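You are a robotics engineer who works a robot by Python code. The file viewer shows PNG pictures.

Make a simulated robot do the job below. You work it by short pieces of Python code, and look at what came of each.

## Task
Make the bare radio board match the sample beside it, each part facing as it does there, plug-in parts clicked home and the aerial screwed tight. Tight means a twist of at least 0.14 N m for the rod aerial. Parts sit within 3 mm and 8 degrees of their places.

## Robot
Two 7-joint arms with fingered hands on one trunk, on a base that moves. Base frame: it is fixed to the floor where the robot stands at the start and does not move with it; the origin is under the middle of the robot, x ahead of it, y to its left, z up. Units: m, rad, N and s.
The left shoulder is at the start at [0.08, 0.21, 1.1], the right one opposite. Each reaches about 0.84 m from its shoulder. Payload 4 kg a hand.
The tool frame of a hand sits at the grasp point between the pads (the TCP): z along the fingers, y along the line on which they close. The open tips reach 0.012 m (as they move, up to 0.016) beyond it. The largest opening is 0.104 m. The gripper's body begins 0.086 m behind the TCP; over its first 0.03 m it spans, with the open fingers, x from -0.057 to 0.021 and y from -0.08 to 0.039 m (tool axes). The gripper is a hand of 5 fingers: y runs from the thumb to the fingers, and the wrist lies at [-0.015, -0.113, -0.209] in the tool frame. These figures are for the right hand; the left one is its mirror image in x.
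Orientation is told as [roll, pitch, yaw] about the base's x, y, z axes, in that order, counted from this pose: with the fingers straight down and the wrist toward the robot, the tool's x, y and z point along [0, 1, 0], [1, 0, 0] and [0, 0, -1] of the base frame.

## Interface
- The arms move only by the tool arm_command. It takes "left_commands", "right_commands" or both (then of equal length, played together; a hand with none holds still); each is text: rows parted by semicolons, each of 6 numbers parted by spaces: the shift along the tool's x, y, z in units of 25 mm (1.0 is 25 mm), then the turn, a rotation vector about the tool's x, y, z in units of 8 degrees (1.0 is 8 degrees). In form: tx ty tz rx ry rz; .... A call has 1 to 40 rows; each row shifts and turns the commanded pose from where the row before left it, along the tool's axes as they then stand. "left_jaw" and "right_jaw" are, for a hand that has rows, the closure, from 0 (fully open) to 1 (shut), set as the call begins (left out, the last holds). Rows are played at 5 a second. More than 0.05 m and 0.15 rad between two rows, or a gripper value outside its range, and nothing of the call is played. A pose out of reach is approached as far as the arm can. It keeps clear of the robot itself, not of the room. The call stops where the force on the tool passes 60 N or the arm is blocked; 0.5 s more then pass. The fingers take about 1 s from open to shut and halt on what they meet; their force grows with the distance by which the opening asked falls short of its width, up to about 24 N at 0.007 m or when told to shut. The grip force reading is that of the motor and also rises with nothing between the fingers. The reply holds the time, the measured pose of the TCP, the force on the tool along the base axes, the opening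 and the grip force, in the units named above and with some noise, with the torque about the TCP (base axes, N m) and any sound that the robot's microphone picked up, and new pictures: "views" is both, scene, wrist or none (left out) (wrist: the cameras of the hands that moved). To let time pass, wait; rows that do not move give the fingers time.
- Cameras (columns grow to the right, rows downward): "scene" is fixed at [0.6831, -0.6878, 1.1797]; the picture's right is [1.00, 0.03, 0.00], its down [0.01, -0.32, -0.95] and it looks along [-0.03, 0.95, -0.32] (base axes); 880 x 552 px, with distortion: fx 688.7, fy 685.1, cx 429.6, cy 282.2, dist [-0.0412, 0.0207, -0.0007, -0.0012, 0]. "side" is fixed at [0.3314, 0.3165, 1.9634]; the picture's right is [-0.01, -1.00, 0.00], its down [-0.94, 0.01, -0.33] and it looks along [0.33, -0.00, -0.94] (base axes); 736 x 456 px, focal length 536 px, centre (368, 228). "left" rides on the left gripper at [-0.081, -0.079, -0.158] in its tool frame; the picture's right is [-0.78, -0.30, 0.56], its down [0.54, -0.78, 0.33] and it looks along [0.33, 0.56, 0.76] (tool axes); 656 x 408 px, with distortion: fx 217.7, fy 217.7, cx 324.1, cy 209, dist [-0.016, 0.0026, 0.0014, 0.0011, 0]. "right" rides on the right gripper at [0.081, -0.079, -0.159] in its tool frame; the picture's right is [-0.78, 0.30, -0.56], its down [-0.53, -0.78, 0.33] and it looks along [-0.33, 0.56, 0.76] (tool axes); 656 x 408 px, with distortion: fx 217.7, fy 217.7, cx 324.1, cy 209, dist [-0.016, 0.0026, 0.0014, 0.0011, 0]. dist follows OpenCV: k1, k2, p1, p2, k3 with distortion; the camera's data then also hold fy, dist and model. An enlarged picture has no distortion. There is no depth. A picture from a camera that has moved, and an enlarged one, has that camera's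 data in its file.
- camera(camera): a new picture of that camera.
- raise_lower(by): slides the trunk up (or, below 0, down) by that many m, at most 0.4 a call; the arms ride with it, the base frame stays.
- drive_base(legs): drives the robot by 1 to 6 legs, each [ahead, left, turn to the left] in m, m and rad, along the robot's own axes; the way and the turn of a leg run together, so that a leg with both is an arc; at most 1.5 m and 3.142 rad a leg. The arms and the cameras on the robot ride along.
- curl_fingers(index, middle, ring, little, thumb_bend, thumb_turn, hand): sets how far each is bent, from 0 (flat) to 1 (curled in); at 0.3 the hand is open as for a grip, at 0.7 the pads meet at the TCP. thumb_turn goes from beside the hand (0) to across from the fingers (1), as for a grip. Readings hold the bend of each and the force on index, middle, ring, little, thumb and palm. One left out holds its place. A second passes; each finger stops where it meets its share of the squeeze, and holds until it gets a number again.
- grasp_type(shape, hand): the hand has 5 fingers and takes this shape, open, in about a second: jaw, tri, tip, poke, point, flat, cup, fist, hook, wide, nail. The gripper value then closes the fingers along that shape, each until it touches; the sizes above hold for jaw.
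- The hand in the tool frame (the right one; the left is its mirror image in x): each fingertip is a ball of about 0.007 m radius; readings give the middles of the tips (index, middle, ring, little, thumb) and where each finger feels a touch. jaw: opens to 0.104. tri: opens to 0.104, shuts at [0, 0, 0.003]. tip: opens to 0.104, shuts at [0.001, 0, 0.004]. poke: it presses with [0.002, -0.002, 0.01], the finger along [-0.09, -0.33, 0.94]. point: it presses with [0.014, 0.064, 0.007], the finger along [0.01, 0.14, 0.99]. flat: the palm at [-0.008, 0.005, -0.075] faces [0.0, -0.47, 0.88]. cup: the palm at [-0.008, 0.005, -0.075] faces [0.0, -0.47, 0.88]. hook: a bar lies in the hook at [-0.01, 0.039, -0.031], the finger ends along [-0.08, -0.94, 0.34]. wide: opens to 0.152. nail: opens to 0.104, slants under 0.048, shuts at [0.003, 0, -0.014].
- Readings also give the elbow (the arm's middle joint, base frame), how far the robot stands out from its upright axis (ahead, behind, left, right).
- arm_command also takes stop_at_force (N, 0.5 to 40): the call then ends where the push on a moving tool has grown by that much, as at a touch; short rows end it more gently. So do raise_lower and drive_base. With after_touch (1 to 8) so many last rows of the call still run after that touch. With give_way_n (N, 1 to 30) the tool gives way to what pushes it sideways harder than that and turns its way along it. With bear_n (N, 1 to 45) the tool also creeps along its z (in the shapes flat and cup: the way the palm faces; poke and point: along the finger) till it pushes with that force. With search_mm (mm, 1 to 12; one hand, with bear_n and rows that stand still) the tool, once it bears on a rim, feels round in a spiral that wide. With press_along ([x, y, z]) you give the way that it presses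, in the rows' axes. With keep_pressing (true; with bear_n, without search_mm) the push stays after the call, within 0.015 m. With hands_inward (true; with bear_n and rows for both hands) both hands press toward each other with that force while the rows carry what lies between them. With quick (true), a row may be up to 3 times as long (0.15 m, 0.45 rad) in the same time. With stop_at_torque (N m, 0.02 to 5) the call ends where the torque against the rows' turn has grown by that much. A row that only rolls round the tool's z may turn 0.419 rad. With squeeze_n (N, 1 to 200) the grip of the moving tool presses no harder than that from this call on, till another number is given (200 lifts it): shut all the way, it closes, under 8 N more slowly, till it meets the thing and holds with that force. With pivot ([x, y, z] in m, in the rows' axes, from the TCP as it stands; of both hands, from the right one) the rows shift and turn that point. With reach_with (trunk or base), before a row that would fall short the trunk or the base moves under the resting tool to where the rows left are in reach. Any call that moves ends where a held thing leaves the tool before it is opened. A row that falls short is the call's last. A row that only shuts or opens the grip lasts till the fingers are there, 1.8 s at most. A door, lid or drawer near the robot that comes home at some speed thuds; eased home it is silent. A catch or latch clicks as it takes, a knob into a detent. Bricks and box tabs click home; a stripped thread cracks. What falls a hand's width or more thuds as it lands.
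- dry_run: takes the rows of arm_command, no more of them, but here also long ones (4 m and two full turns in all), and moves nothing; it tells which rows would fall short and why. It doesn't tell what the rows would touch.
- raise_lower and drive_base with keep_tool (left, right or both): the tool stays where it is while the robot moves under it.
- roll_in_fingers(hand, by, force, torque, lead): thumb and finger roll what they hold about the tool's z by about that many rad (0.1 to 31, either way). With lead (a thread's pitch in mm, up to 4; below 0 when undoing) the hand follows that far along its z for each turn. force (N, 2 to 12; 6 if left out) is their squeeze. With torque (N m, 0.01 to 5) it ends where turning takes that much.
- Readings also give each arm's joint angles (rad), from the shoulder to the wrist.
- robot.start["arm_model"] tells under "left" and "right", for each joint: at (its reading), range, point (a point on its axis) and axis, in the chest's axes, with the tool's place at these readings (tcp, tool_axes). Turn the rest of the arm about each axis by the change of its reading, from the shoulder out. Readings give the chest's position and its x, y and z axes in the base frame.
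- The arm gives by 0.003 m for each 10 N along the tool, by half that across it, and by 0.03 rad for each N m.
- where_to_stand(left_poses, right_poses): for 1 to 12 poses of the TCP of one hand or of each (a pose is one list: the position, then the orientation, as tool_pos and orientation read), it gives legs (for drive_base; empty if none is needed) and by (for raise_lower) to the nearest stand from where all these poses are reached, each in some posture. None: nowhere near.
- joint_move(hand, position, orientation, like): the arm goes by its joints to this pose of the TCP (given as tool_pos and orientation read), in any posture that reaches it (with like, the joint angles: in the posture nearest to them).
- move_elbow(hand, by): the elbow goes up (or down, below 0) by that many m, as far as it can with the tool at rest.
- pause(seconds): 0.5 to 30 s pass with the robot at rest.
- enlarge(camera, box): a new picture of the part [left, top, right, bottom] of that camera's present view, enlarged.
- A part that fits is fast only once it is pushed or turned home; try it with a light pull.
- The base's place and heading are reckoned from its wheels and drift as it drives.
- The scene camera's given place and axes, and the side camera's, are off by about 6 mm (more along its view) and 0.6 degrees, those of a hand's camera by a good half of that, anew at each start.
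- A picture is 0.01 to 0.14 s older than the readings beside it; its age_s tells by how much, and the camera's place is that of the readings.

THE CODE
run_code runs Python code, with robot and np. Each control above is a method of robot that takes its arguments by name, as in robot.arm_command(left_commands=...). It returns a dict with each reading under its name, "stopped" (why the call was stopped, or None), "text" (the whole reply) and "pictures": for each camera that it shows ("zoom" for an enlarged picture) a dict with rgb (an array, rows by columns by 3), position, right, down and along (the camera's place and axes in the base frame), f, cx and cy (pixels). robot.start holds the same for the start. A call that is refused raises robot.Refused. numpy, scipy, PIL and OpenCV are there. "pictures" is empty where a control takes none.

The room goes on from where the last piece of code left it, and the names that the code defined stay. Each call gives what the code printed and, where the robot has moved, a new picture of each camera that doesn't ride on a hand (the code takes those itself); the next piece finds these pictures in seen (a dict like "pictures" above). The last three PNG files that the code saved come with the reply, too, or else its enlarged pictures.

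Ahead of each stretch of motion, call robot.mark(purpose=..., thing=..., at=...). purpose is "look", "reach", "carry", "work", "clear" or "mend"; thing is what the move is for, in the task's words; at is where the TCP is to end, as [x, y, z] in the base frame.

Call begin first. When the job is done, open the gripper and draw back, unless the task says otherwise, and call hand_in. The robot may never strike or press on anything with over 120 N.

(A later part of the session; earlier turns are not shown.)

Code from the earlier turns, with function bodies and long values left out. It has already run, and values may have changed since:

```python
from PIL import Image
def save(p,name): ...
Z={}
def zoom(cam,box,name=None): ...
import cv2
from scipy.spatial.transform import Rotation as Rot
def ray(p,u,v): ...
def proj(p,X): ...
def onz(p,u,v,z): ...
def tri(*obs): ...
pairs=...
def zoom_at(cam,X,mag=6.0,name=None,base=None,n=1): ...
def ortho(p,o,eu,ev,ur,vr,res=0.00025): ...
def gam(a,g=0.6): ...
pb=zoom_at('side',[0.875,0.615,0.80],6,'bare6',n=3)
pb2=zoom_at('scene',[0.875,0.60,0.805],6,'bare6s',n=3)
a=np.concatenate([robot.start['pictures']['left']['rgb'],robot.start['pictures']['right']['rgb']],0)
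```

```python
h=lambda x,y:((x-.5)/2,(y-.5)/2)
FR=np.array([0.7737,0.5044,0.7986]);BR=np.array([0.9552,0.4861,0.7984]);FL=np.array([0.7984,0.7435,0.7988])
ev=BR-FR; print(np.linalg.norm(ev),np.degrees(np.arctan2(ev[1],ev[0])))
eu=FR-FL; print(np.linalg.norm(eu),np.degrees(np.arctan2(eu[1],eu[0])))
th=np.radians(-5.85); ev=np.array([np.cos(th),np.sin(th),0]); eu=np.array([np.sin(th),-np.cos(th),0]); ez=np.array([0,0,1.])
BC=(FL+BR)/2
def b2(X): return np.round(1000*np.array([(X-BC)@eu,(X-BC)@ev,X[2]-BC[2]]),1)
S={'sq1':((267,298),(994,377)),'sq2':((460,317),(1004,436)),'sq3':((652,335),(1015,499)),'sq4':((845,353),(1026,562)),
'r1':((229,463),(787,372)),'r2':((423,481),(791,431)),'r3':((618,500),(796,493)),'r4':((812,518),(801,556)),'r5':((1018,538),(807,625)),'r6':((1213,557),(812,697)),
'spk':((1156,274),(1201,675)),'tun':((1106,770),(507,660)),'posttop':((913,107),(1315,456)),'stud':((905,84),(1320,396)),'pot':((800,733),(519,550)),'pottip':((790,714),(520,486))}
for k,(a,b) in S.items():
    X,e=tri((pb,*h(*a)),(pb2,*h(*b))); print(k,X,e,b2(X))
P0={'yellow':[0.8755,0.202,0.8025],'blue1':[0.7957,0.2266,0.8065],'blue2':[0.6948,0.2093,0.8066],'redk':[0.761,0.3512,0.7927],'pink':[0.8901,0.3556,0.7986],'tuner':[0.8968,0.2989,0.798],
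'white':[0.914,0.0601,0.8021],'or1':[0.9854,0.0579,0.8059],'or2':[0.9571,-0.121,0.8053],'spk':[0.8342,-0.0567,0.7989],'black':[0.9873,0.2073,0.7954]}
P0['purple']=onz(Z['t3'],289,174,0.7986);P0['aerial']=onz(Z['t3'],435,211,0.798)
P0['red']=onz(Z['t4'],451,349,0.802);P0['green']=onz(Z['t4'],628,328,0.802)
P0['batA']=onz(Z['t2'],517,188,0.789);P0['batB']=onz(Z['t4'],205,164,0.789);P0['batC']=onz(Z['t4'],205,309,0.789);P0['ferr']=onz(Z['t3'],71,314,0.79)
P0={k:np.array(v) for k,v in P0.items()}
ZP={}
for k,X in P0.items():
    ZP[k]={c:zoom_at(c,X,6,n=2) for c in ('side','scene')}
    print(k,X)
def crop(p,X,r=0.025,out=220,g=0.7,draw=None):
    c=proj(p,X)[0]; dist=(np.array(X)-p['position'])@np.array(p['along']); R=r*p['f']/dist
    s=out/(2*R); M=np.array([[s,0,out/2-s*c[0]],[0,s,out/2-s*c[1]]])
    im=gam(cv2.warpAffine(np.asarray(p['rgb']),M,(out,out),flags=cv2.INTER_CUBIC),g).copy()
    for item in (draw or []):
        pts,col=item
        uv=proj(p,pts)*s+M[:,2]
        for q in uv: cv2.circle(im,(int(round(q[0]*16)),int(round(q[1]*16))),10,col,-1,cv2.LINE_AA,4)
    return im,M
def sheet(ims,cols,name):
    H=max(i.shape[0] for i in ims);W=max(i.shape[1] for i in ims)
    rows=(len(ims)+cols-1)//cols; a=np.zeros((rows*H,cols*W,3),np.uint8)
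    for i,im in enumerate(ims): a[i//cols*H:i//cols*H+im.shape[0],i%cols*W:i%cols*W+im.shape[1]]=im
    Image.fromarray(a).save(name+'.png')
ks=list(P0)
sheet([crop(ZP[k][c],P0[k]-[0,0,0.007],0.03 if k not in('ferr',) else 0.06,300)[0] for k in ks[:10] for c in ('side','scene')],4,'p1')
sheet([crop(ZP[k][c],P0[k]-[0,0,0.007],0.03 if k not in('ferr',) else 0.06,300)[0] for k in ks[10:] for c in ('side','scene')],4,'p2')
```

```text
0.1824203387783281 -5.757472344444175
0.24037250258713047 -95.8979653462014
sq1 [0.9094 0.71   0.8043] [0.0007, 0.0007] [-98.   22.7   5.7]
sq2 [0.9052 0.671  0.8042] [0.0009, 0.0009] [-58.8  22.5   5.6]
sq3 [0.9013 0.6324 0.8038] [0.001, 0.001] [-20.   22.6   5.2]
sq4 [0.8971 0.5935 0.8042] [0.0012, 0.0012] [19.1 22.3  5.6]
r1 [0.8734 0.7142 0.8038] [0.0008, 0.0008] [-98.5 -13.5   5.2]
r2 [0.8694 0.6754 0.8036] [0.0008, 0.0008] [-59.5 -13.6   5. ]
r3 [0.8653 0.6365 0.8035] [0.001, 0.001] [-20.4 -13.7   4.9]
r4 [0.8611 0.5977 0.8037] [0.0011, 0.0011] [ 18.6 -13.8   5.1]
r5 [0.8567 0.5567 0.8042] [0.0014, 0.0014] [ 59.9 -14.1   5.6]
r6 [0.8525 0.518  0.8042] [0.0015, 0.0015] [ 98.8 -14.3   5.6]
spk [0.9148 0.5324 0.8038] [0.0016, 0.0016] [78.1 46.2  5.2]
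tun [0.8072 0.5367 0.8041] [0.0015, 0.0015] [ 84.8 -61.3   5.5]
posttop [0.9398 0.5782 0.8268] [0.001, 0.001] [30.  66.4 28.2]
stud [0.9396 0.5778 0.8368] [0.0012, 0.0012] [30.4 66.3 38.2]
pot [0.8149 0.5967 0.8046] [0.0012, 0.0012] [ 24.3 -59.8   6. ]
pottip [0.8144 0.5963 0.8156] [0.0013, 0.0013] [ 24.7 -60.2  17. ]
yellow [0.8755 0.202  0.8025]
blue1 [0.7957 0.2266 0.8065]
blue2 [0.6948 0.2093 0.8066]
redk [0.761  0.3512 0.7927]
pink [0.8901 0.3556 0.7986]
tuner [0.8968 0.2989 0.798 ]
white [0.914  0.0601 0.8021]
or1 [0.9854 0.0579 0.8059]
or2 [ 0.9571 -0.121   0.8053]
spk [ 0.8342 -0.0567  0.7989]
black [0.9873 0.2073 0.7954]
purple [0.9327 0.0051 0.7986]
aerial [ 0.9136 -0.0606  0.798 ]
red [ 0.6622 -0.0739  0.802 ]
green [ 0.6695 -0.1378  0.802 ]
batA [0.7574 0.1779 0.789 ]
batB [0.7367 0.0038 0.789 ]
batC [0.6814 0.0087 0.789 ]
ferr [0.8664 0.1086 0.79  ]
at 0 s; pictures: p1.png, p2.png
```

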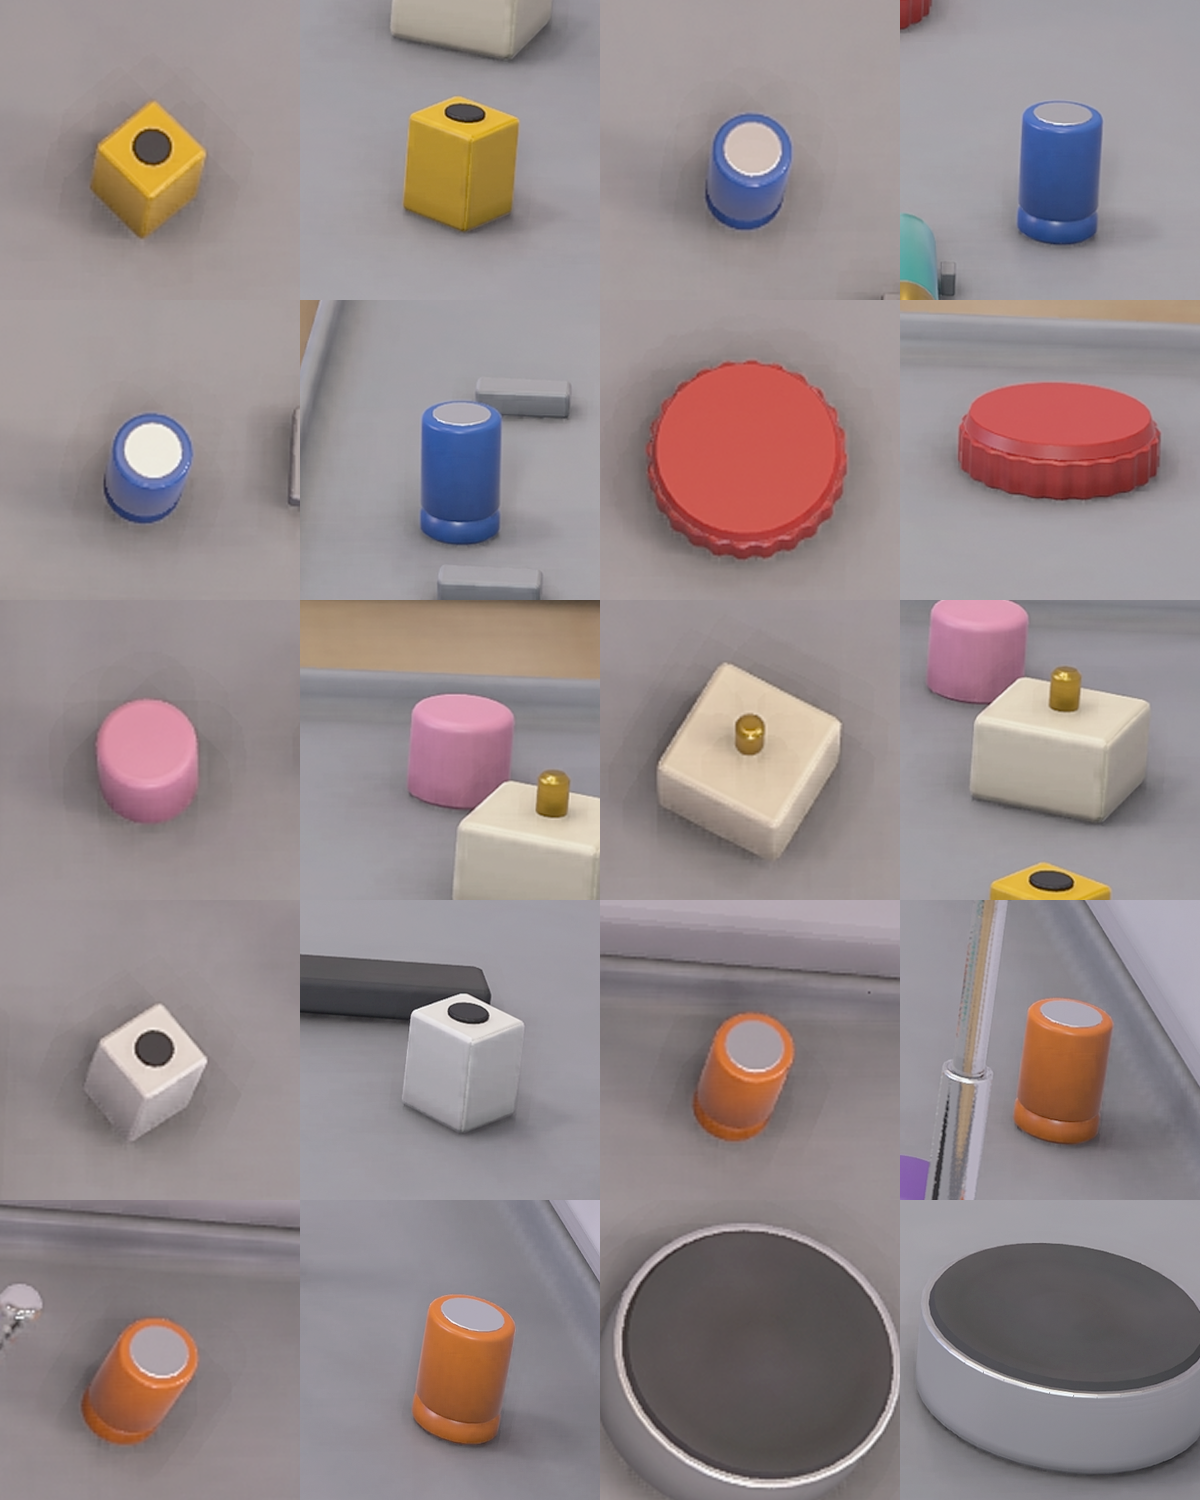

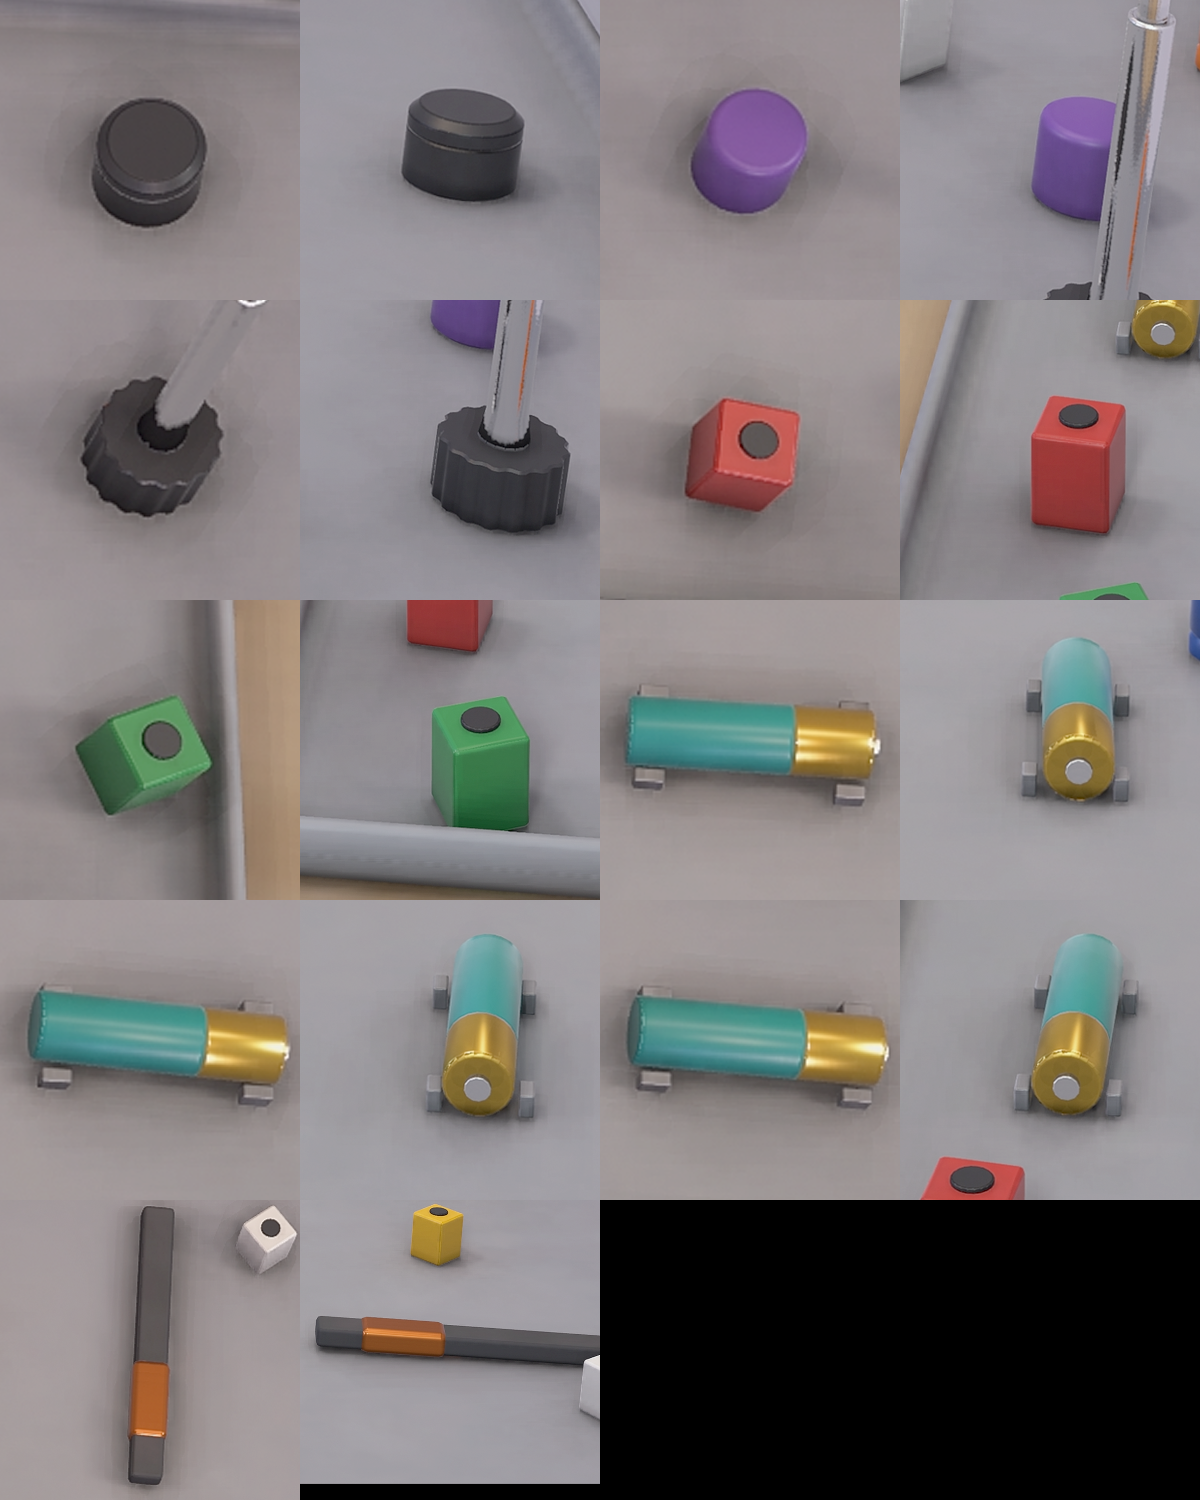

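```python
ps=robot.start['pictures']['side']; pc=robot.start['pictures']['scene']
for n,(u,v) in {'bench BL':(119,97),'bench FL':(75,243),'bench F mid':(320,265),'bench F right':(735,308),'bench B right':(735,150),'trayFL':(322,258),'trayFR':(575,279),'trayBL':(338,118),'trayBR':(570,135)}.items(): print(n,onz(ps,u,v,0.78))
for n,(u,v) in {'skirt1':(166,304),'skirt2':(138,450),'base front':(465,443)}.items(): print(n,onz(ps,u,v,0.08),onz(ps,u,v,0.25))
print('basket',onz(pc,246,412,0.28),onz(pc,252,510,0.0), tri((pc,246,395),(ps,188,447)))
AM=robot.start['arm_model']
def fk(side,q,full=False):
    m=AM[side]; R=np.eye(3); t=np.zeros(3); pts=[];axs=[]
    for i in range(7):
        a=np.array(m['axis'][i]);a=a/np.linalg.norm(a); p=np.array(m['point'][i])
        pts.append(R@p+t); axs.append(R@a)
        Ri=Rot.from_rotvec(a*(q[i]-m['at'][i])).as_matrix()
        t=R@(p-Ri@p)+t; R=R@Ri
    P=R@np.array(m['tcp'])+t; RT=R@np.array(m['tool_axes']).T
    return (P,RT,np.array(pts),np.array(axs)) if full else (P,RT)
R0=np.array([[0,1,0],[1,0,0],[0,0,-1.]]).T
def Rof(rpy): return Rot.from_euler('xyz',rpy).as_matrix()@R0
def rpy_of(R): return Rot.from_matrix(R@R0.T).as_euler('xyz')
print(fk('right',AM['right']['at']))
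d2r=np.radians
poses=[[0.957,-0.121,0.80,0,0,d2r(-15)],[0.987,0.207,0.79,0,0,0],[0.67,-0.138,0.80,0,0,d2r(25)],[0.866,0.109,0.79,0,0,d2r(87)],[0.909,0.71,0.815,0,0,d2r(-6)],[0.95,0.655,0.815,0,0,d2r(-6)],[0.83,0.72,0.815,0,0,d2r(84)],[0.94,0.578,0.88,0,0,d2r(30)],[0.757,0.178,0.79,0,0,0],[0.681,0.009,0.79,0,0,d2r(87)]]
print(robot.where_to_stand(right_poses=poses)['text'])
```

```text
bench BL [1.1087 0.9496 0.78  ]
bench FL [0.7163 0.9933 0.78  ]
bench F mid [0.6599 0.4241 0.78  ]
bench F right [ 0.5552 -0.5011  0.78  ]
bench B right [ 0.9474 -0.593   0.78  ]
trayFL [0.6765 0.4199 0.78  ]
trayFR [ 0.6235 -0.1542  0.78  ]
trayBL [1.0438 0.3878 0.78  ]
trayBR [ 0.9917 -0.1913  0.78  ]
skirt1 [0.7144 1.0308 0.08  ] [0.6798 0.9663 0.25  ]
skirt2 [0.2353 1.0646 0.08  ] [0.244  0.9971 0.25  ]
base front [0.2499 0.0003 0.08  ] [0.2572 0.0289 0.25  ]
basket [0.1547 0.9035 0.28  ] [0.1574 0.8633 0.    ] (array([0.2287, 0.7928, 0.3973]), [0.0315, 0.0315])
(array([ 0.4784, -0.0458, -0.0855]), array([[-0.0001,  1.    ,  0.0036],
       [ 1.    ,  0.0001,  0.0022],
       [ 0.0022,  0.0036, -1.    ]]))
legs: [[0.3, 0.3, 0.0], [0.0, 0.0, 1.047]]
by: 0.0
at 0 s; pictures: scene, side
```

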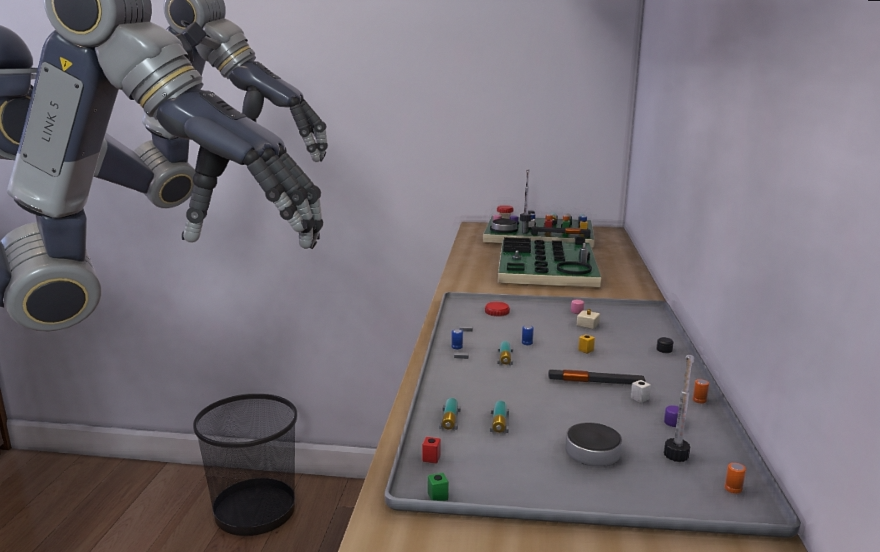

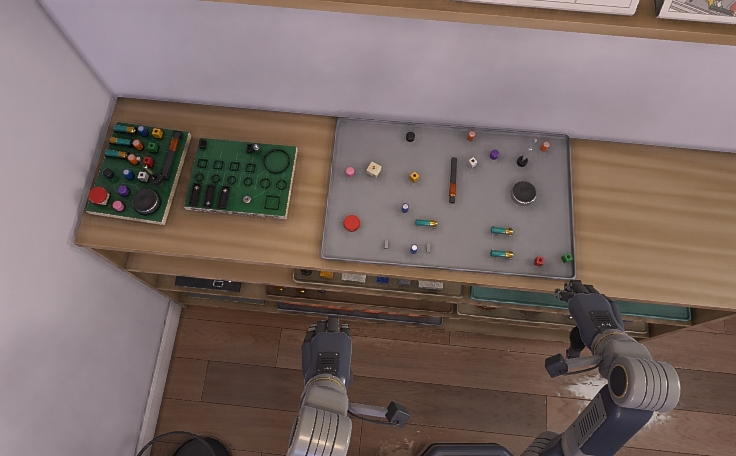

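```python
a=zoom('side',[20,0,220,124],'w1'); b=zoom('scene',[520,110,760,260],'w2'); c=zoom('scene',[640,280,880,552],'w3')
```

```text
at 0 s; pictures: w1.png, w2.png, w3.png
```

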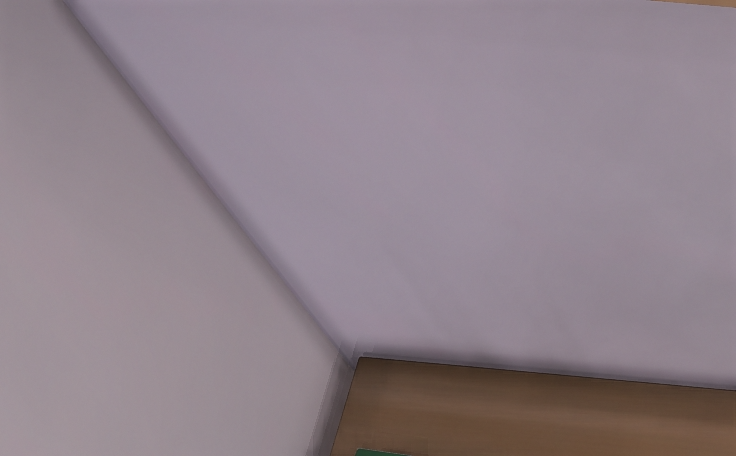

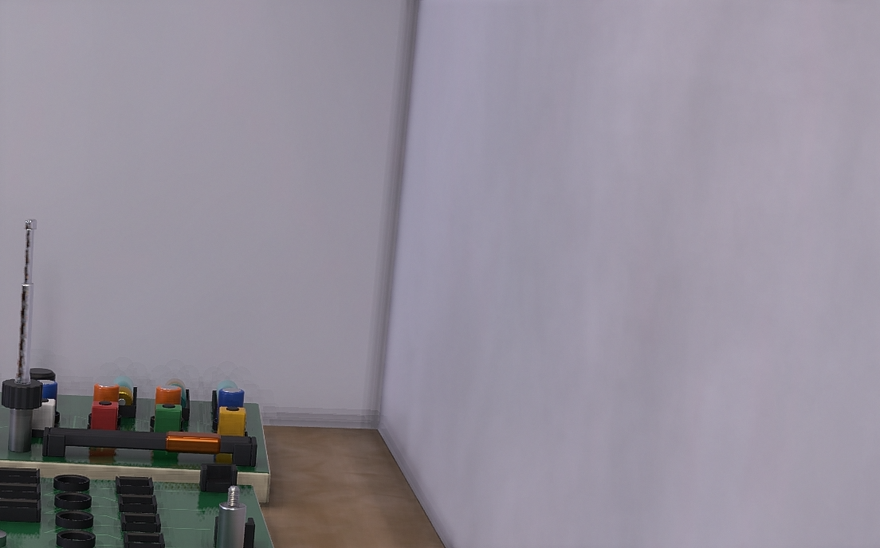

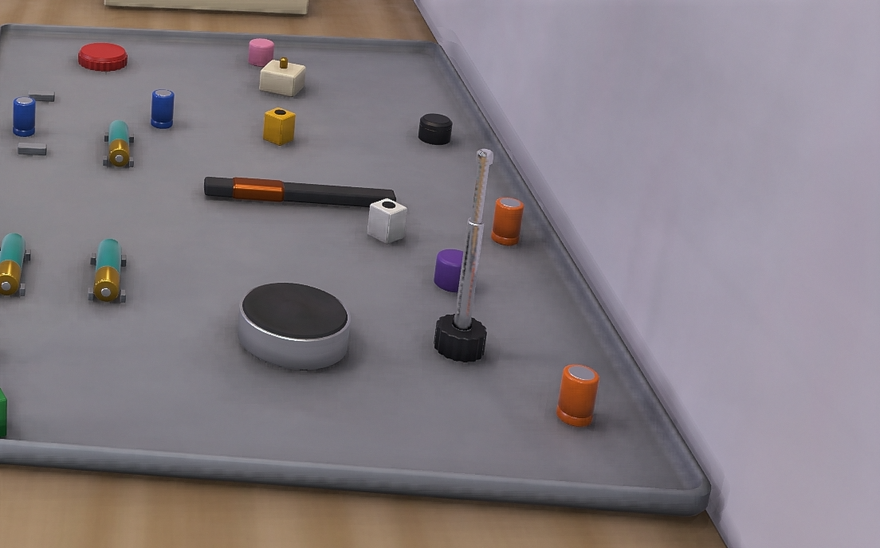

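```python
def line2(p,u,v):
    o,d=ray(p,u,v); return o[:2],d[:2]/np.linalg.norm(d[:2])
for s in [(62,0),(200,176),(345,359)]:
  for t in [(417,0),(400,200),(384,400)]:
    o1,d1=line2(Z['w1'],*s);o2,d2=line2(Z['w2'],*t)
    k=np.linalg.solve(np.stack([d1,-d2],1),o2-o1); print(o1+k[0]*d1,end=' ')
  print()
print('bench BL',tri((Z['w1'],359,357),(Z['w2'],378,429)))
print('bench back edge scene',onz(Z['w3'],735,547,0.779),onz(Z['w3'],707,512,0.779),onz(Z['w3'],416,0,0.779),onz(Z['w2'],378,429,0.779))
print('shelf',[onz(ps,u,v,1.35) for u,v in [(200,0),(735,45)]])
```

```text
[1.1146 0.9677] [1.1158 0.9687] [1.118  0.9705] 
[1.115 0.969] [1.1162 0.97  ] [1.1183 0.9718] 
[1.1151 0.9695] [1.1163 0.9705] [1.1185 0.9723] 
bench BL (array([1.1114, 0.9551, 0.7765]), [0.0004, 0.0004])
bench back edge scene [ 0.9945 -0.2072  0.779 ] [ 0.9934 -0.1851  0.779 ] [1.0694 0.534  0.779 ] [1.1093 0.9458 0.779 ]
shelf [array([0.8945, 0.5528, 1.35  ]), array([ 0.8124, -0.1928,  1.35  ])]
at 0 s; pictures: none, as the robot has not moved
```

```python
a=zoom('side',[400,400,540,456],'w1'); b=zoom('left',[456,250,656,408],'w2'); c=zoom('right',[0,280,220,408],'w3')
for k in ('w1','w2','w3'): Image.fromarray(gam(Z[k]['rgb'],0.6)).save(k+'.png')
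```

```text
at 0 s; pictures: w1.png, w2.png, w3.png
```

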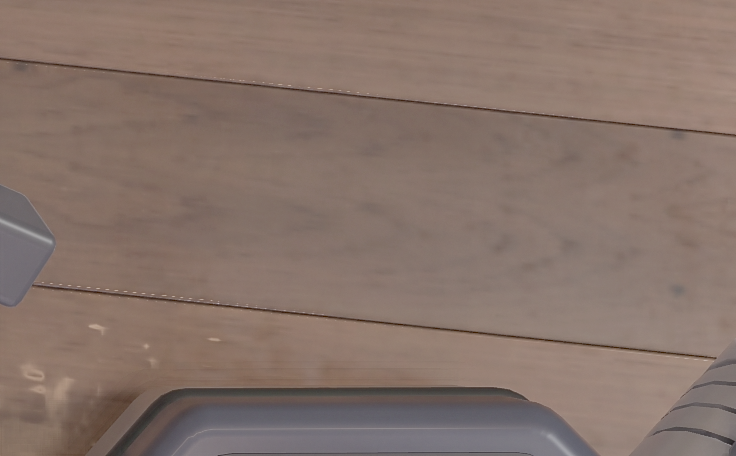

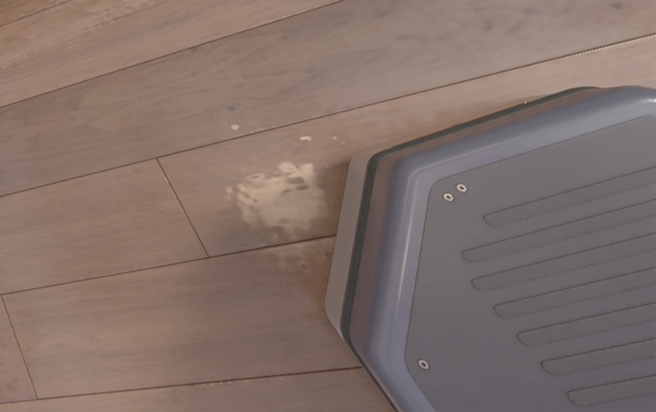

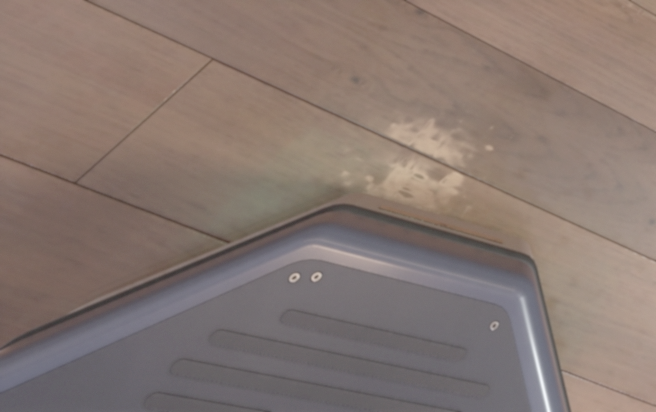

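```python
for z in (0.05,0.13):
    print(z,[onz(Z['w2'],u,v,z)[:2] for u,v in [(355,152),(325,310),(590,88)]],[onz(Z['w3'],u,v,z)[:2] for u,v in [(345,203),(535,258)]],[onz(Z['w1'],u,v,z)[:2] for u,v in [(175,388),(510,388)]])
def ik(side,P,R,q0,swivel_ref=None,iters=60,wq=0.0):
    q=np.array(q0,float); rg=np.array(AM[side]['range'])
    for it in range(iters):
        p,r,pts,axs=fk(side,q,True)
        e=np.r_[P-p,0.3*Rot.from_matrix(R@r.T).as_rotvec()]
        if np.linalg.norm(e)<2e-5: break
        J=np.vstack([np.cross(axs,p-pts).T,0.3*axs.T])
        dq=J.T@np.linalg.solve(J@J.T+1e-4*np.eye(6),e); dq*=min(1,0.4/np.abs(dq).max())
        q=np.clip(q+dq,rg[:,0]+0.02,rg[:,1]-0.02)
    return q,np.linalg.norm(e)
p,r,pts,axs=fk('right',AM['right']['at'],True)
WR=r.T@(pts[5]-p); print('wrist in tool',WR,'upper',np.linalg.norm(pts[3]-pts[1]),'fore',np.linalg.norm(pts[5]-pts[3]),'flange',r.T@axs[6])
TP={'or2':[0.957,-0.121,0.80,0,-10,-20],'or1':[0.985,0.058,0.80,0,-12,-6],'black':[0.987,0.207,0.79,0,0,-6],'green':[0.67,-0.138,0.80,0,0,25],'red':[0.662,-0.074,0.8,0,0,-3],'ferr':[0.866,0.109,0.79,0,0,87],'batC':[0.681,0.009,0.79,0,0,87],'batB':[0.737,0.004,0.79,0,0,-3],'batA':[0.757,0.178,0.79,0,0,-3],'blue2':[0.695,0.209,0.8,0,0,10],'redk':[0.761,0.351,0.79,0,0,10],'spk':[0.834,-0.057,0.79,0,0,20],'aer':[0.914,-0.06,0.83,0,0,0],
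'sq1':[0.909,0.71,0.815,0,0,-6],'sq1hi':[0.909,0.71,0.87,0,0,-6],'ferrP':[0.95,0.655,0.815,0,0,-6],'b1':[0.83,0.72,0.815,0,0,84],'post':[0.94,0.578,0.88,0,0,30],'postb':[0.94,0.578,0.84,0,0,-20],'r1':[0.873,0.714,0.82,0,0,-6],'tun':[0.807,0.537,0.81,0,0,-6]}
def tochest(P,R,b,zc):
    Rb=Rot.from_euler('z',b[2]).as_matrix(); return Rb.T@(np.array(P)-[b[0],b[1],zc]),Rb.T@R
def swivel_scan(side,P,R,n=36):
    # joint sets for elbow places round the shoulder-wrist line
    m=AM[side]; rg=np.array(m['range']); q0=np.array(m['at'])
    out=[]
    rs=np.random.RandomState(0)
    for i in range(n):
        q,e=ik(side,P,R,np.clip(q0+rs.randn(7)*0.7,rg[:,0],rg[:,1]))
        if e<1e-3: out.append((min((q-rg[:,0]).min(),(rg[:,1]-q).min()),q,fk(side,q,True)[2][3]))
    return out
for b,zc in [((0.33,0.40,d2r(30)),1.15),((0.32,0.36,d2r(40)),1.15),((0.33,0.42,d2r(20)),1.15)]:
    print(b,zc)
    s=''
    for k,v in TP.items():
        P,R=tochest(v[:3],Rof(d2r(v[3:])),b,zc); W=P+R@WR
        s+=f"{k}:{np.linalg.norm(W-pts[1]):.3f} "
    print(s)
```

```text
0.05 [array([0.2525, 0.0968]), array([0.1064, 0.2454]), array([ 0.2386, -0.1449])] [array([0.2418, 0.1044]), array([ 0.2426, -0.12  ])] [array([0.2491, 0.1005]), array([ 0.2478, -0.1108])]
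0.13 [array([0.2586, 0.1092]), array([0.1228, 0.2474]), array([ 0.2457, -0.1155])] [array([0.2534, 0.0996]), array([ 0.2542, -0.1087])] [array([0.2525, 0.1095]), array([ 0.2513, -0.0929])]
wrist in tool [-0.0149 -0.1134 -0.2092] upper 0.30066323353546237 fore 0.3006531223852498 flange [-0.      0.6018  0.7986]
(0.33, 0.4, np.float64(0.5235987755982988)) 1.15
or2:0.488 or1:0.417 black:0.402 green:0.481 red:0.369 ferr:0.478 batC:0.433 batB:0.324 batA:0.223 blue2:0.182 redk:0.220 spk:0.457 aer:0.458 sq1:0.552 sq1hi:0.542 ferrP:0.533 b1:0.497 post:0.433 postb:0.486 r1:0.536 tun:0.361 
(0.32, 0.36, np.float64(0.6981317007977318)) 1.15
or2:0.475 or1:0.403 black:0.390 green:0.472 red:0.361 ferr:0.465 batC:0.421 batB:0.313 batA:0.212 blue2:0.173 redk:0.215 spk:0.445 aer:0.445 sq1:0.552 sq1hi:0.542 ferrP:0.531 b1:0.495 post:0.428 postb:0.484 r1:0.537 tun:0.361 
(0.33, 0.42, np.float64(0.3490658503988659)) 1.15
or2:0.501 or1:0.436 black:0.427 green:0.479 red:0.367 ferr:0.496 batC:0.440 batB:0.329 batA:0.239 blue2:0.193 redk:0.242 spk:0.465 aer:0.471 sq1:0.573 sq1hi:0.564 ferrP:0.556 b1:0.522 post:0.460 postb:0.511 r1:0.556 tun:0.383
at 0 s; pictures: none, as the robot has not moved
```

```python
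for s in ('right','left'):
    p,r,pts,axs=fk(s,np.zeros(7),True); print(s,p,r,pts,axs,sep='\n')
```

```text
right
[ 0.0443 -0.1956 -0.8355]
[[ 0.0001  0.8001 -0.5999]
 [ 1.      0.0009  0.0013]
 [ 0.0016 -0.5999 -0.8001]]
[[ 0.0773 -0.2119  0.0699]
 [ 0.0776 -0.2118 -0.0001]
 [ 0.0778 -0.2116 -0.0901]
 [ 0.0583 -0.2113 -0.3001]
 [ 0.0785 -0.2112 -0.3961]
 [ 0.0791 -0.2109 -0.6001]
 [ 0.0792 -0.2108 -0.6701]]
[[ 0.0023  0.0016 -1.    ]
 [ 0.0001 -1.     -0.0016]
 [ 0.0024  0.0016 -1.    ]
 [ 0.0001 -1.     -0.0016]
 [ 0.0024  0.0016 -1.    ]
 [ 0.0001 -1.     -0.0016]
 [ 0.0023  0.0016 -1.    ]]
left
[ 0.0443  0.1945 -0.8348]
[[-0.0003  0.8001 -0.5999]
 [ 1.      0.0012  0.0011]
 [ 0.0016 -0.5999 -0.8001]]
[[ 0.0773  0.2081  0.0706]
 [ 0.0776  0.2082  0.0006]
 [ 0.0777  0.2084 -0.0894]
 [ 0.0583  0.2087 -0.2993]
 [ 0.0785  0.2089 -0.3953]
 [ 0.079   0.2092 -0.5993]
 [ 0.0791  0.2093 -0.6693]]
[[-0.0023 -0.0016  1.    ]
 [ 0.0001 -1.     -0.0016]
 [-0.0024 -0.0016  1.    ]
 [ 0.0002 -1.     -0.0017]
 [-0.0024 -0.0016  1.    ]
 [ 0.0003 -1.     -0.0016]
 [-0.0024 -0.0017  1.    ]]
at 0 s; pictures: none, as the robot has not moved
```

```python
def Ry(a): c,s=np.cos(a),np.sin(a); return np.array([[c,0,s],[0,1,0],[-s,0,c]])
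def Rz(a): c,s=np.cos(a),np.sin(a); return np.array([[c,-s,0],[s,c,0],[0,0,1]])
def Rx(a): c,s=np.cos(a),np.sin(a); return np.array([[1,0,0],[0,c,-s],[0,s,c]])
RT0=np.array([[0,0.8,-0.6],[1,0,0],[0,-0.6,-0.8]])
wrap=lambda a:(a+np.pi)%(2*np.pi)-np.pi
def aik(side,P,R,sw=np.radians(np.arange(-180,180,6))):
    sg=-1 if side=='right' else 1
    S=np.array([0.0776,-0.2118 if sg<0 else 0.2082,0]); wr=WR*[-sg,1,1]
    W=P+R@wr; d=np.linalg.norm(W-S); L=0.30066
    if d>2*L-1e-4: return [],d
    q4=2*np.arccos(d/2/L)+2*np.arctan2(0.02,0.3)*(-1)
    e=np.array([-0.02,0,-0.3])
    for cand in (q4,2*np.arccos(d/2/L)+2*np.arctan2(0.02,0.3)):
        if abs(np.linalg.norm(e+Ry(-cand)@[0.02,0,-0.3])-d)<1e-4: q4=cand
    w=e+Ry(-q4)@[0.02,0,-0.3]; a=w/np.linalg.norm(w); bb=e-(e@a)*a; bb/=np.linalg.norm(bb); F0=np.stack([a,bb,np.cross(a,bb)],1)
    n=(W-S)/d; dn=np.array([0,0,-1.]); dn-=(dn@n)*n; dn/=np.linalg.norm(dn); ot=np.cross(n,dn)
    rg=np.array(AM[side]['range']); out=[]
    for s in sw:
        b_=dn*np.cos(s)+ot*np.sin(s); Ru=np.stack([n,b_,np.cross(n,b_)],1)@F0.T
        Rw=(Ru@Ry(-q4)).T@R@RT0.T
        def zyz(M,f):
            b2_=f*np.arccos(np.clip(M[2,2],-1,1)); return np.arctan2(f*M[1,2],f*M[0,2]),b2_,np.arctan2(f*M[2,1],-f*M[2,0])
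        for f1 in (-1,1):
            A=zyz(Ru,f1)
            for f2 in (1,-1):
                B=zyz(Rw,f2)
                q=np.array([sg*A[0],-A[1],sg*A[2],q4,sg*B[0],-B[1],sg*B[2]])
                mg=min((q-rg[:,0]).min(),(rg[:,1]-q).min())
                if mg>0: out.append((mg,s,q,S+Ru@e,f1,f2))
    return out,d
P,R=fk('right',AM['right']['at']); o,d=aik('right',P,R)
for x in o[:60:3]: print(round(x[0],2),round(np.degrees(x[1])),x[2],x[3],x[4:])
print(AM['right']['at'])
```

```text
0.05 -114 [ 0.4969  2.1169 -1.527   1.7805  1.4799 -1.3351  1.3773] [ 0.2938 -0.3518  0.1551] (-1, 1)
0.13 -108 [ 0.4899  2.0358 -1.4644  1.7805 -1.7257  1.4159 -1.7745] [ 0.3057 -0.356   0.1326] (-1, -1)
0.29 -96 [ 0.4608  1.8754 -1.3433  1.7805  1.2865 -1.5746  1.3316] [ 0.3265 -0.3571  0.0857] (-1, 1)
0.36 -90 [ 0.4393  1.7967 -1.283   1.7805 -1.9221  1.652  -1.8354] [ 0.3352 -0.354   0.0617] (-1, -1)
0.21 -78 [ 0.383   1.6438 -1.1593  1.7805  1.0769 -1.8004  1.2387] [ 0.3488 -0.3408  0.0139] (-1, 1)
0.14 -72 [ 0.348   1.5703 -1.0947  1.7805 -2.1418  1.8705 -1.9457] [ 0.3535 -0.3308 -0.0093] (-1, -1)
0.01 -60 [ 0.2636  1.4311 -0.9567  1.7805  0.8298 -1.9995  1.0898] [ 0.3586 -0.3046 -0.0532] (-1, 1)
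0.04 30 [-0.9228  1.1537  0.5364  1.7805  2.2644  1.967   2.9451] [ 0.2308  0.0075 -0.1372] (-1, -1)
0.17 42 [-1.0639  1.2495  0.7195  1.7805 -1.0413 -1.8337 -0.2951] [ 0.202   0.0393 -0.109 ] (-1, 1)
0.19 48 [-1.1254  1.3056  0.8033  1.7805  2.0255  1.762   2.807 ] [ 0.1878  0.0524 -0.092 ] (-1, -1)
0.4 60 [-1.2312  1.4311  0.9567  1.7805 -1.2553 -1.6112 -0.396 ] [ 0.1606  0.0722 -0.0532] (-1, 1)
0.28 66 [-1.2759  1.4993  1.0273  1.7805  1.8203  1.533   2.7229] [ 0.148   0.0788 -0.0318] (-1, -1)
0.52 78 [-1.3506  1.6438  1.1593  1.7805 -1.4498 -1.3731 -0.4488] [0.1252 0.0848 0.0139] (-1, 1)
0.32 84 [-1.381   1.7194  1.2219  1.7805  1.6276  1.2921  2.6853] [0.1153 0.0841 0.0376] (-1, -1)
0.29 96 [-1.4284  1.8754  1.3433  1.7805 -1.6466 -1.1294 -0.4546] [0.0991 0.0756 0.0857] (-1, 1)
0.21 102 [-1.4453  1.9552  1.4035  1.7805  1.4243  1.0485  2.6972] [0.093  0.0678 0.1094] (-1, -1)
0.05 114 [-1.4645  2.1169  1.527   1.7805 -1.8743 -0.8899 -0.4005] [0.085  0.0457 0.1551] (-1, 1)
[-0.85923, 1.11998, 0.45763, 1.78006, -0.80407, -2.01341, -0.1487]
at 0 s; pictures: none, as the robot has not moved
```

```python
TP['blue2']=[0.695,0.209,0.8,0,0,60]
def evalstand(b,zc,verbose=False,TP=TP):
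    worst=9;dm=0
    for k,v in TP.items():
        P,R=tochest(v[:3],Rof(d2r(v[3:])),b,zc); o,d=aik('right',P,R,np.radians(np.arange(-130,1,10)))
        o=[x for x in o if x[4]==-1 and x[2][5]<0]
        dm=max(dm,d)
        if not o: 
            worst=-1
            if verbose: print(k,'none',d)
            continue
        x=max(o,key=lambda x:x[0]); worst=min(worst,x[0])
        E=Rz(b[2])@x[3]+[b[0],b[1],zc]
        if verbose: print(f"{k:6s} d={d:.3f} m={x[0]:.2f} sw={np.degrees(x[1]):.0f} [{np.degrees(min(y[1] for y in o)):.0f},{np.degrees(max(y[1] for y in o)):.0f}]",np.round(x[2],2),np.round(E,2))
    return worst,dm
res=[]
for hd in (10,20,30,40):
  for bx in (0.27,0.30,0.33):
    for by in (0.38,0.42,0.46,0.5):
      for zc in (1.1,1.15,1.2,1.25):
        w,dm=evalstand((bx,by,d2r(hd)),zc); res.append((round(w,2),round(dm,3),hd,bx,by,zc))
res=[r for r in res if r[1]<0.57]; res.sort(reverse=True)
for r in res[:25]: print(r)
```

```text
(np.float64(0.21), np.float64(0.561), 10, 0.33, 0.5, 1.15)
(np.float64(0.2), np.float64(0.569), 10, 0.3, 0.5, 1.1)
(np.float64(0.18), np.float64(0.549), 10, 0.33, 0.5, 1.1)
(np.float64(0.08), np.float64(0.56), 20, 0.3, 0.46, 1.15)
(np.float64(0.04), np.float64(0.556), 20, 0.33, 0.46, 1.2)
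(np.float64(0.03), np.float64(0.551), 20, 0.3, 0.46, 1.1)
(-1, np.float64(0.569), 40, 0.3, 0.42, 1.25)
(-1, np.float64(0.569), 30, 0.33, 0.38, 1.15)
(-1, np.float64(0.569), 30, 0.27, 0.46, 1.15)
(-1, np.float64(0.568), 30, 0.33, 0.42, 1.25)
(-1, np.float64(0.567), 40, 0.33, 0.46, 1.15)
(-1, np.float64(0.567), 30, 0.33, 0.5, 1.1)
(-1, np.float64(0.566), 40, 0.27, 0.46, 1.1)
(-1, np.float64(0.566), 40, 0.27, 0.42, 1.2)
(-1, np.float64(0.566), 30, 0.3, 0.46, 1.2)
(-1, np.float64(0.566), 30, 0.3, 0.42, 1.2)
(-1, np.float64(0.565), 20, 0.33, 0.42, 1.1)
(-1, np.float64(0.564), 20, 0.3, 0.5, 1.1)
(-1, np.float64(0.563), 40, 0.33, 0.42, 1.25)
(-1, np.float64(0.563), 40, 0.27, 0.38, 1.15)
(-1, np.float64(0.562), 40, 0.33, 0.38, 1.25)
(-1, np.float64(0.562), 30, 0.27, 0.42, 1.1)
(-1, np.float64(0.56), 40, 0.3, 0.46, 1.1)
(-1, np.float64(0.56), 40, 0.3, 0.38, 1.2)
(-1, np.float64(0.56), 30, 0.33, 0.38, 1.1)
at 0 s; pictures: none, as the robot has not moved
```

```python
print(evalstand((0.33,0.5,d2r(10)),1.15,True))
print(evalstand((0.33,0.45,d2r(20)),1.15,True))
```

```text
or2    d=0.561 m=0.57 sw=-110 [-130,0] [ 1.27  1.39 -1.99  0.6   2.12 -0.39 -0.39] [0.56 0.03 1.1 ]
or1    d=0.488 m=0.99 sw=0 [-130,0] [ 0.74  0.66  0.    1.11  0.41 -1.02 -0.54] [0.59 0.21 0.9 ]
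black  d=0.466 m=0.90 sw=-40 [-130,0] [ 0.94  0.82 -0.98  1.23  0.49 -1.11  0.29] [0.58 0.15 0.94]
green  d=0.540 m=0.27 sw=-10 [-120,0] [ 1.58  0.92 -0.21  0.78  0.82 -1.74 -1.59] [0.48 0.08 0.95]
red    d=0.426 m=0.31 sw=0 [-10,0] [ 1.48  0.52  0.    1.44  0.61 -1.7  -1.1 ] [0.48 0.18 0.88]
ferr   d=0.552 m=0.56 sw=-100 [-130,0] [ 1.14  1.37 -1.83  0.68  2.27 -1.44 -1.93] [0.6  0.05 1.09]
batC   d=0.502 m=0.24 sw=-130 [-130,-50] [ 1.59  1.61 -2.32  1.03  2.62 -1.36 -2.31] [0.47 0.01 1.18]
batB   d=0.389 m=0.42 sw=0 [-130,0] [ 1.22  0.37  0.    1.6   0.53 -1.58 -0.88] [0.49 0.23 0.86]
batA   d=0.285 m=0.54 sw=0 [-130,0] [ 0.77  0.    0.    2.02  0.32 -1.46 -0.49] [0.43 0.32 0.85]
blue2  d=0.322 m=0.21 sw=-130 [-130,-10] [ 1.63  1.78 -2.36  1.88  2.61 -0.46 -1.6 ] [0.46 0.01 1.23]
redk   d=0.258 m=0.44 sw=-80 [-130,-30] [ 1.35  1.15 -2.08  2.12  0.36 -1.07  1.14] [0.53 0.04 1.04]
spk    d=0.528 m=0.54 sw=-20 [-120,0] [ 1.32  0.88 -0.44  0.87  0.93 -1.43 -1.17] [0.53 0.1  0.94]
aer    d=0.533 m=0.71 sw=-10 [-130,0] [ 1.08  0.95 -0.21  0.83  0.61 -1.29 -0.76] [0.58 0.12 0.96]
sq1    d=0.549 m=0.68 sw=-100 [-130,0] [-0.32  1.41 -1.81  0.71  0.98 -1.2   1.54] [0.71 0.43 1.11]
sq1hi  d=0.539 m=0.66 sw=-90 [-130,0] [-0.28  1.45 -1.62  0.79  0.87 -1.34  1.47] [0.72 0.42 1.11]
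ferrP  d=0.539 m=0.75 sw=-90 [-130,0] [-0.15  1.35 -1.66  0.79  0.82 -1.2   1.43] [0.73 0.38 1.09]
b1     d=0.508 m=0.96 sw=-70 [-130,0] [ 0.02  1.19 -1.38  1.    1.41 -0.91 -0.44] [0.72 0.33 1.03]
post   d=0.458 m=0.89 sw=-70 [-130,0] [ 0.34  1.26 -1.37  1.28  0.86 -1.12  0.6 ] [0.72 0.24 1.05]
postb  d=0.497 m=0.66 sw=-100 [-130,0] [ 0.04  1.48 -1.82  1.06  0.95 -1.35  1.72] [0.74 0.33 1.13]
r1     d=0.528 m=0.73 sw=-100 [-130,0] [-0.31  1.43 -1.83  0.86  0.96 -1.28  1.66] [0.72 0.43 1.11]
tun    d=0.363 m=0.60 sw=-100 [-130,0] [ 0.28  1.46 -1.96  1.71  0.75 -1.39  1.95] [0.74 0.26 1.12]
(np.float64(0.20573594256588423), np.float64(0.5611528582647182))
or2    d=0.521 m=0.70 sw=0 [-130,0] [ 1.17  0.8  -0.    0.91  0.41 -0.99 -0.57] [0.61 0.13 0.93]
or1    d=0.449 m=0.93 sw=0 [-130,0] [ 0.9   0.52 -0.    1.32  0.38 -1.08 -0.49] [0.59 0.21 0.88]
black  d=0.431 m=0.78 sw=-30 [-130,0] [ 1.09  0.66 -0.87  1.41  0.34 -1.21  0.27] [0.59 0.15 0.9 ]
green  d=0.507 m=0.12 sw=0 [-10,0] [ 1.72  0.79  0.    1.    0.66 -1.89 -1.62] [0.52 0.08 0.92]
red    d=0.394 m=0.15 sw=0 [0,0] [ 1.72  0.41  0.    1.58  0.63 -1.77 -1.12] [0.5  0.18 0.87]
ferr   d=0.512 m=0.45 sw=-110 [-130,-10] [ 1.42  1.46 -2.01  0.97  2.42 -1.27 -1.88] [0.6  0.01 1.13]
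batC none 0.4638532551519238
batB   d=0.353 m=0.38 sw=0 [0,0] [ 1.44  0.25  0.    1.76  0.54 -1.63 -0.9 ] [0.5  0.23 0.85]
batA   d=0.250 m=0.09 sw=-130 [-130,-120] [ 1.68  1.74 -2.47  2.15  0.1  -0.62  1.83] [ 0.53 -0.01  1.21]
blue2  d=0.285 m=0.01 sw=-130 [-130,-130] [ 1.86  1.78 -2.39  2.02  2.48 -0.36 -1.51] [ 0.48 -0.01  1.23]
redk   d=0.235 m=0.36 sw=-80 [-130,-40] [ 1.43  1.15 -2.17  2.2   0.24 -1.18  1.33] [0.59 0.02 1.04]
spk    d=0.489 m=0.39 sw=-10 [-130,0] [ 1.47  0.71 -0.26  1.11  0.77 -1.57 -1.17] [0.55 0.11 0.91]
aer    d=0.492 m=0.57 sw=0 [-130,0] [ 1.17  0.8   0.    1.09  0.46 -1.43 -0.78] [0.61 0.13 0.93]
sq1    d=0.550 m=0.67 sw=-100 [-130,0] [-0.23  1.41 -1.81  0.7   0.98 -1.25  1.6 ] [0.73 0.42 1.11]
sq1hi  d=0.540 m=0.65 sw=-100 [-130,0] [-0.2   1.51 -1.78  0.78  1.03 -1.33  1.57] [0.74 0.42 1.14]
ferrP  d=0.535 m=0.75 sw=-90 [-130,0] [-0.04  1.35 -1.67  0.82  0.81 -1.25  1.51] [0.75 0.37 1.09]
b1     d=0.501 m=1.00 sw=-60 [-130,0] [ 0.11  1.1  -1.23  1.04  1.2  -0.98 -0.34] [0.74 0.32 1.01]
post   d=0.444 m=0.83 sw=-70 [-130,0] [ 0.46  1.25 -1.38  1.35  0.8  -1.17  0.72] [0.75 0.23 1.05]
postb  d=0.490 m=0.60 sw=-100 [-130,0] [ 0.15  1.48 -1.83  1.1   0.96 -1.41  1.8 ] [0.77 0.32 1.13]
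r1     d=0.532 m=0.69 sw=-100 [-130,0] [-0.23  1.43 -1.82  0.84  0.97 -1.32  1.71] [0.74 0.42 1.11]
tun    d=0.361 m=0.54 sw=-100 [-130,0] [ 0.33  1.46 -1.96  1.72  0.78 -1.46  2.05] [0.77 0.26 1.12]
(-1, np.float64(0.5497305029782343))
at 0 s; pictures: none, as the robot has not moved
```

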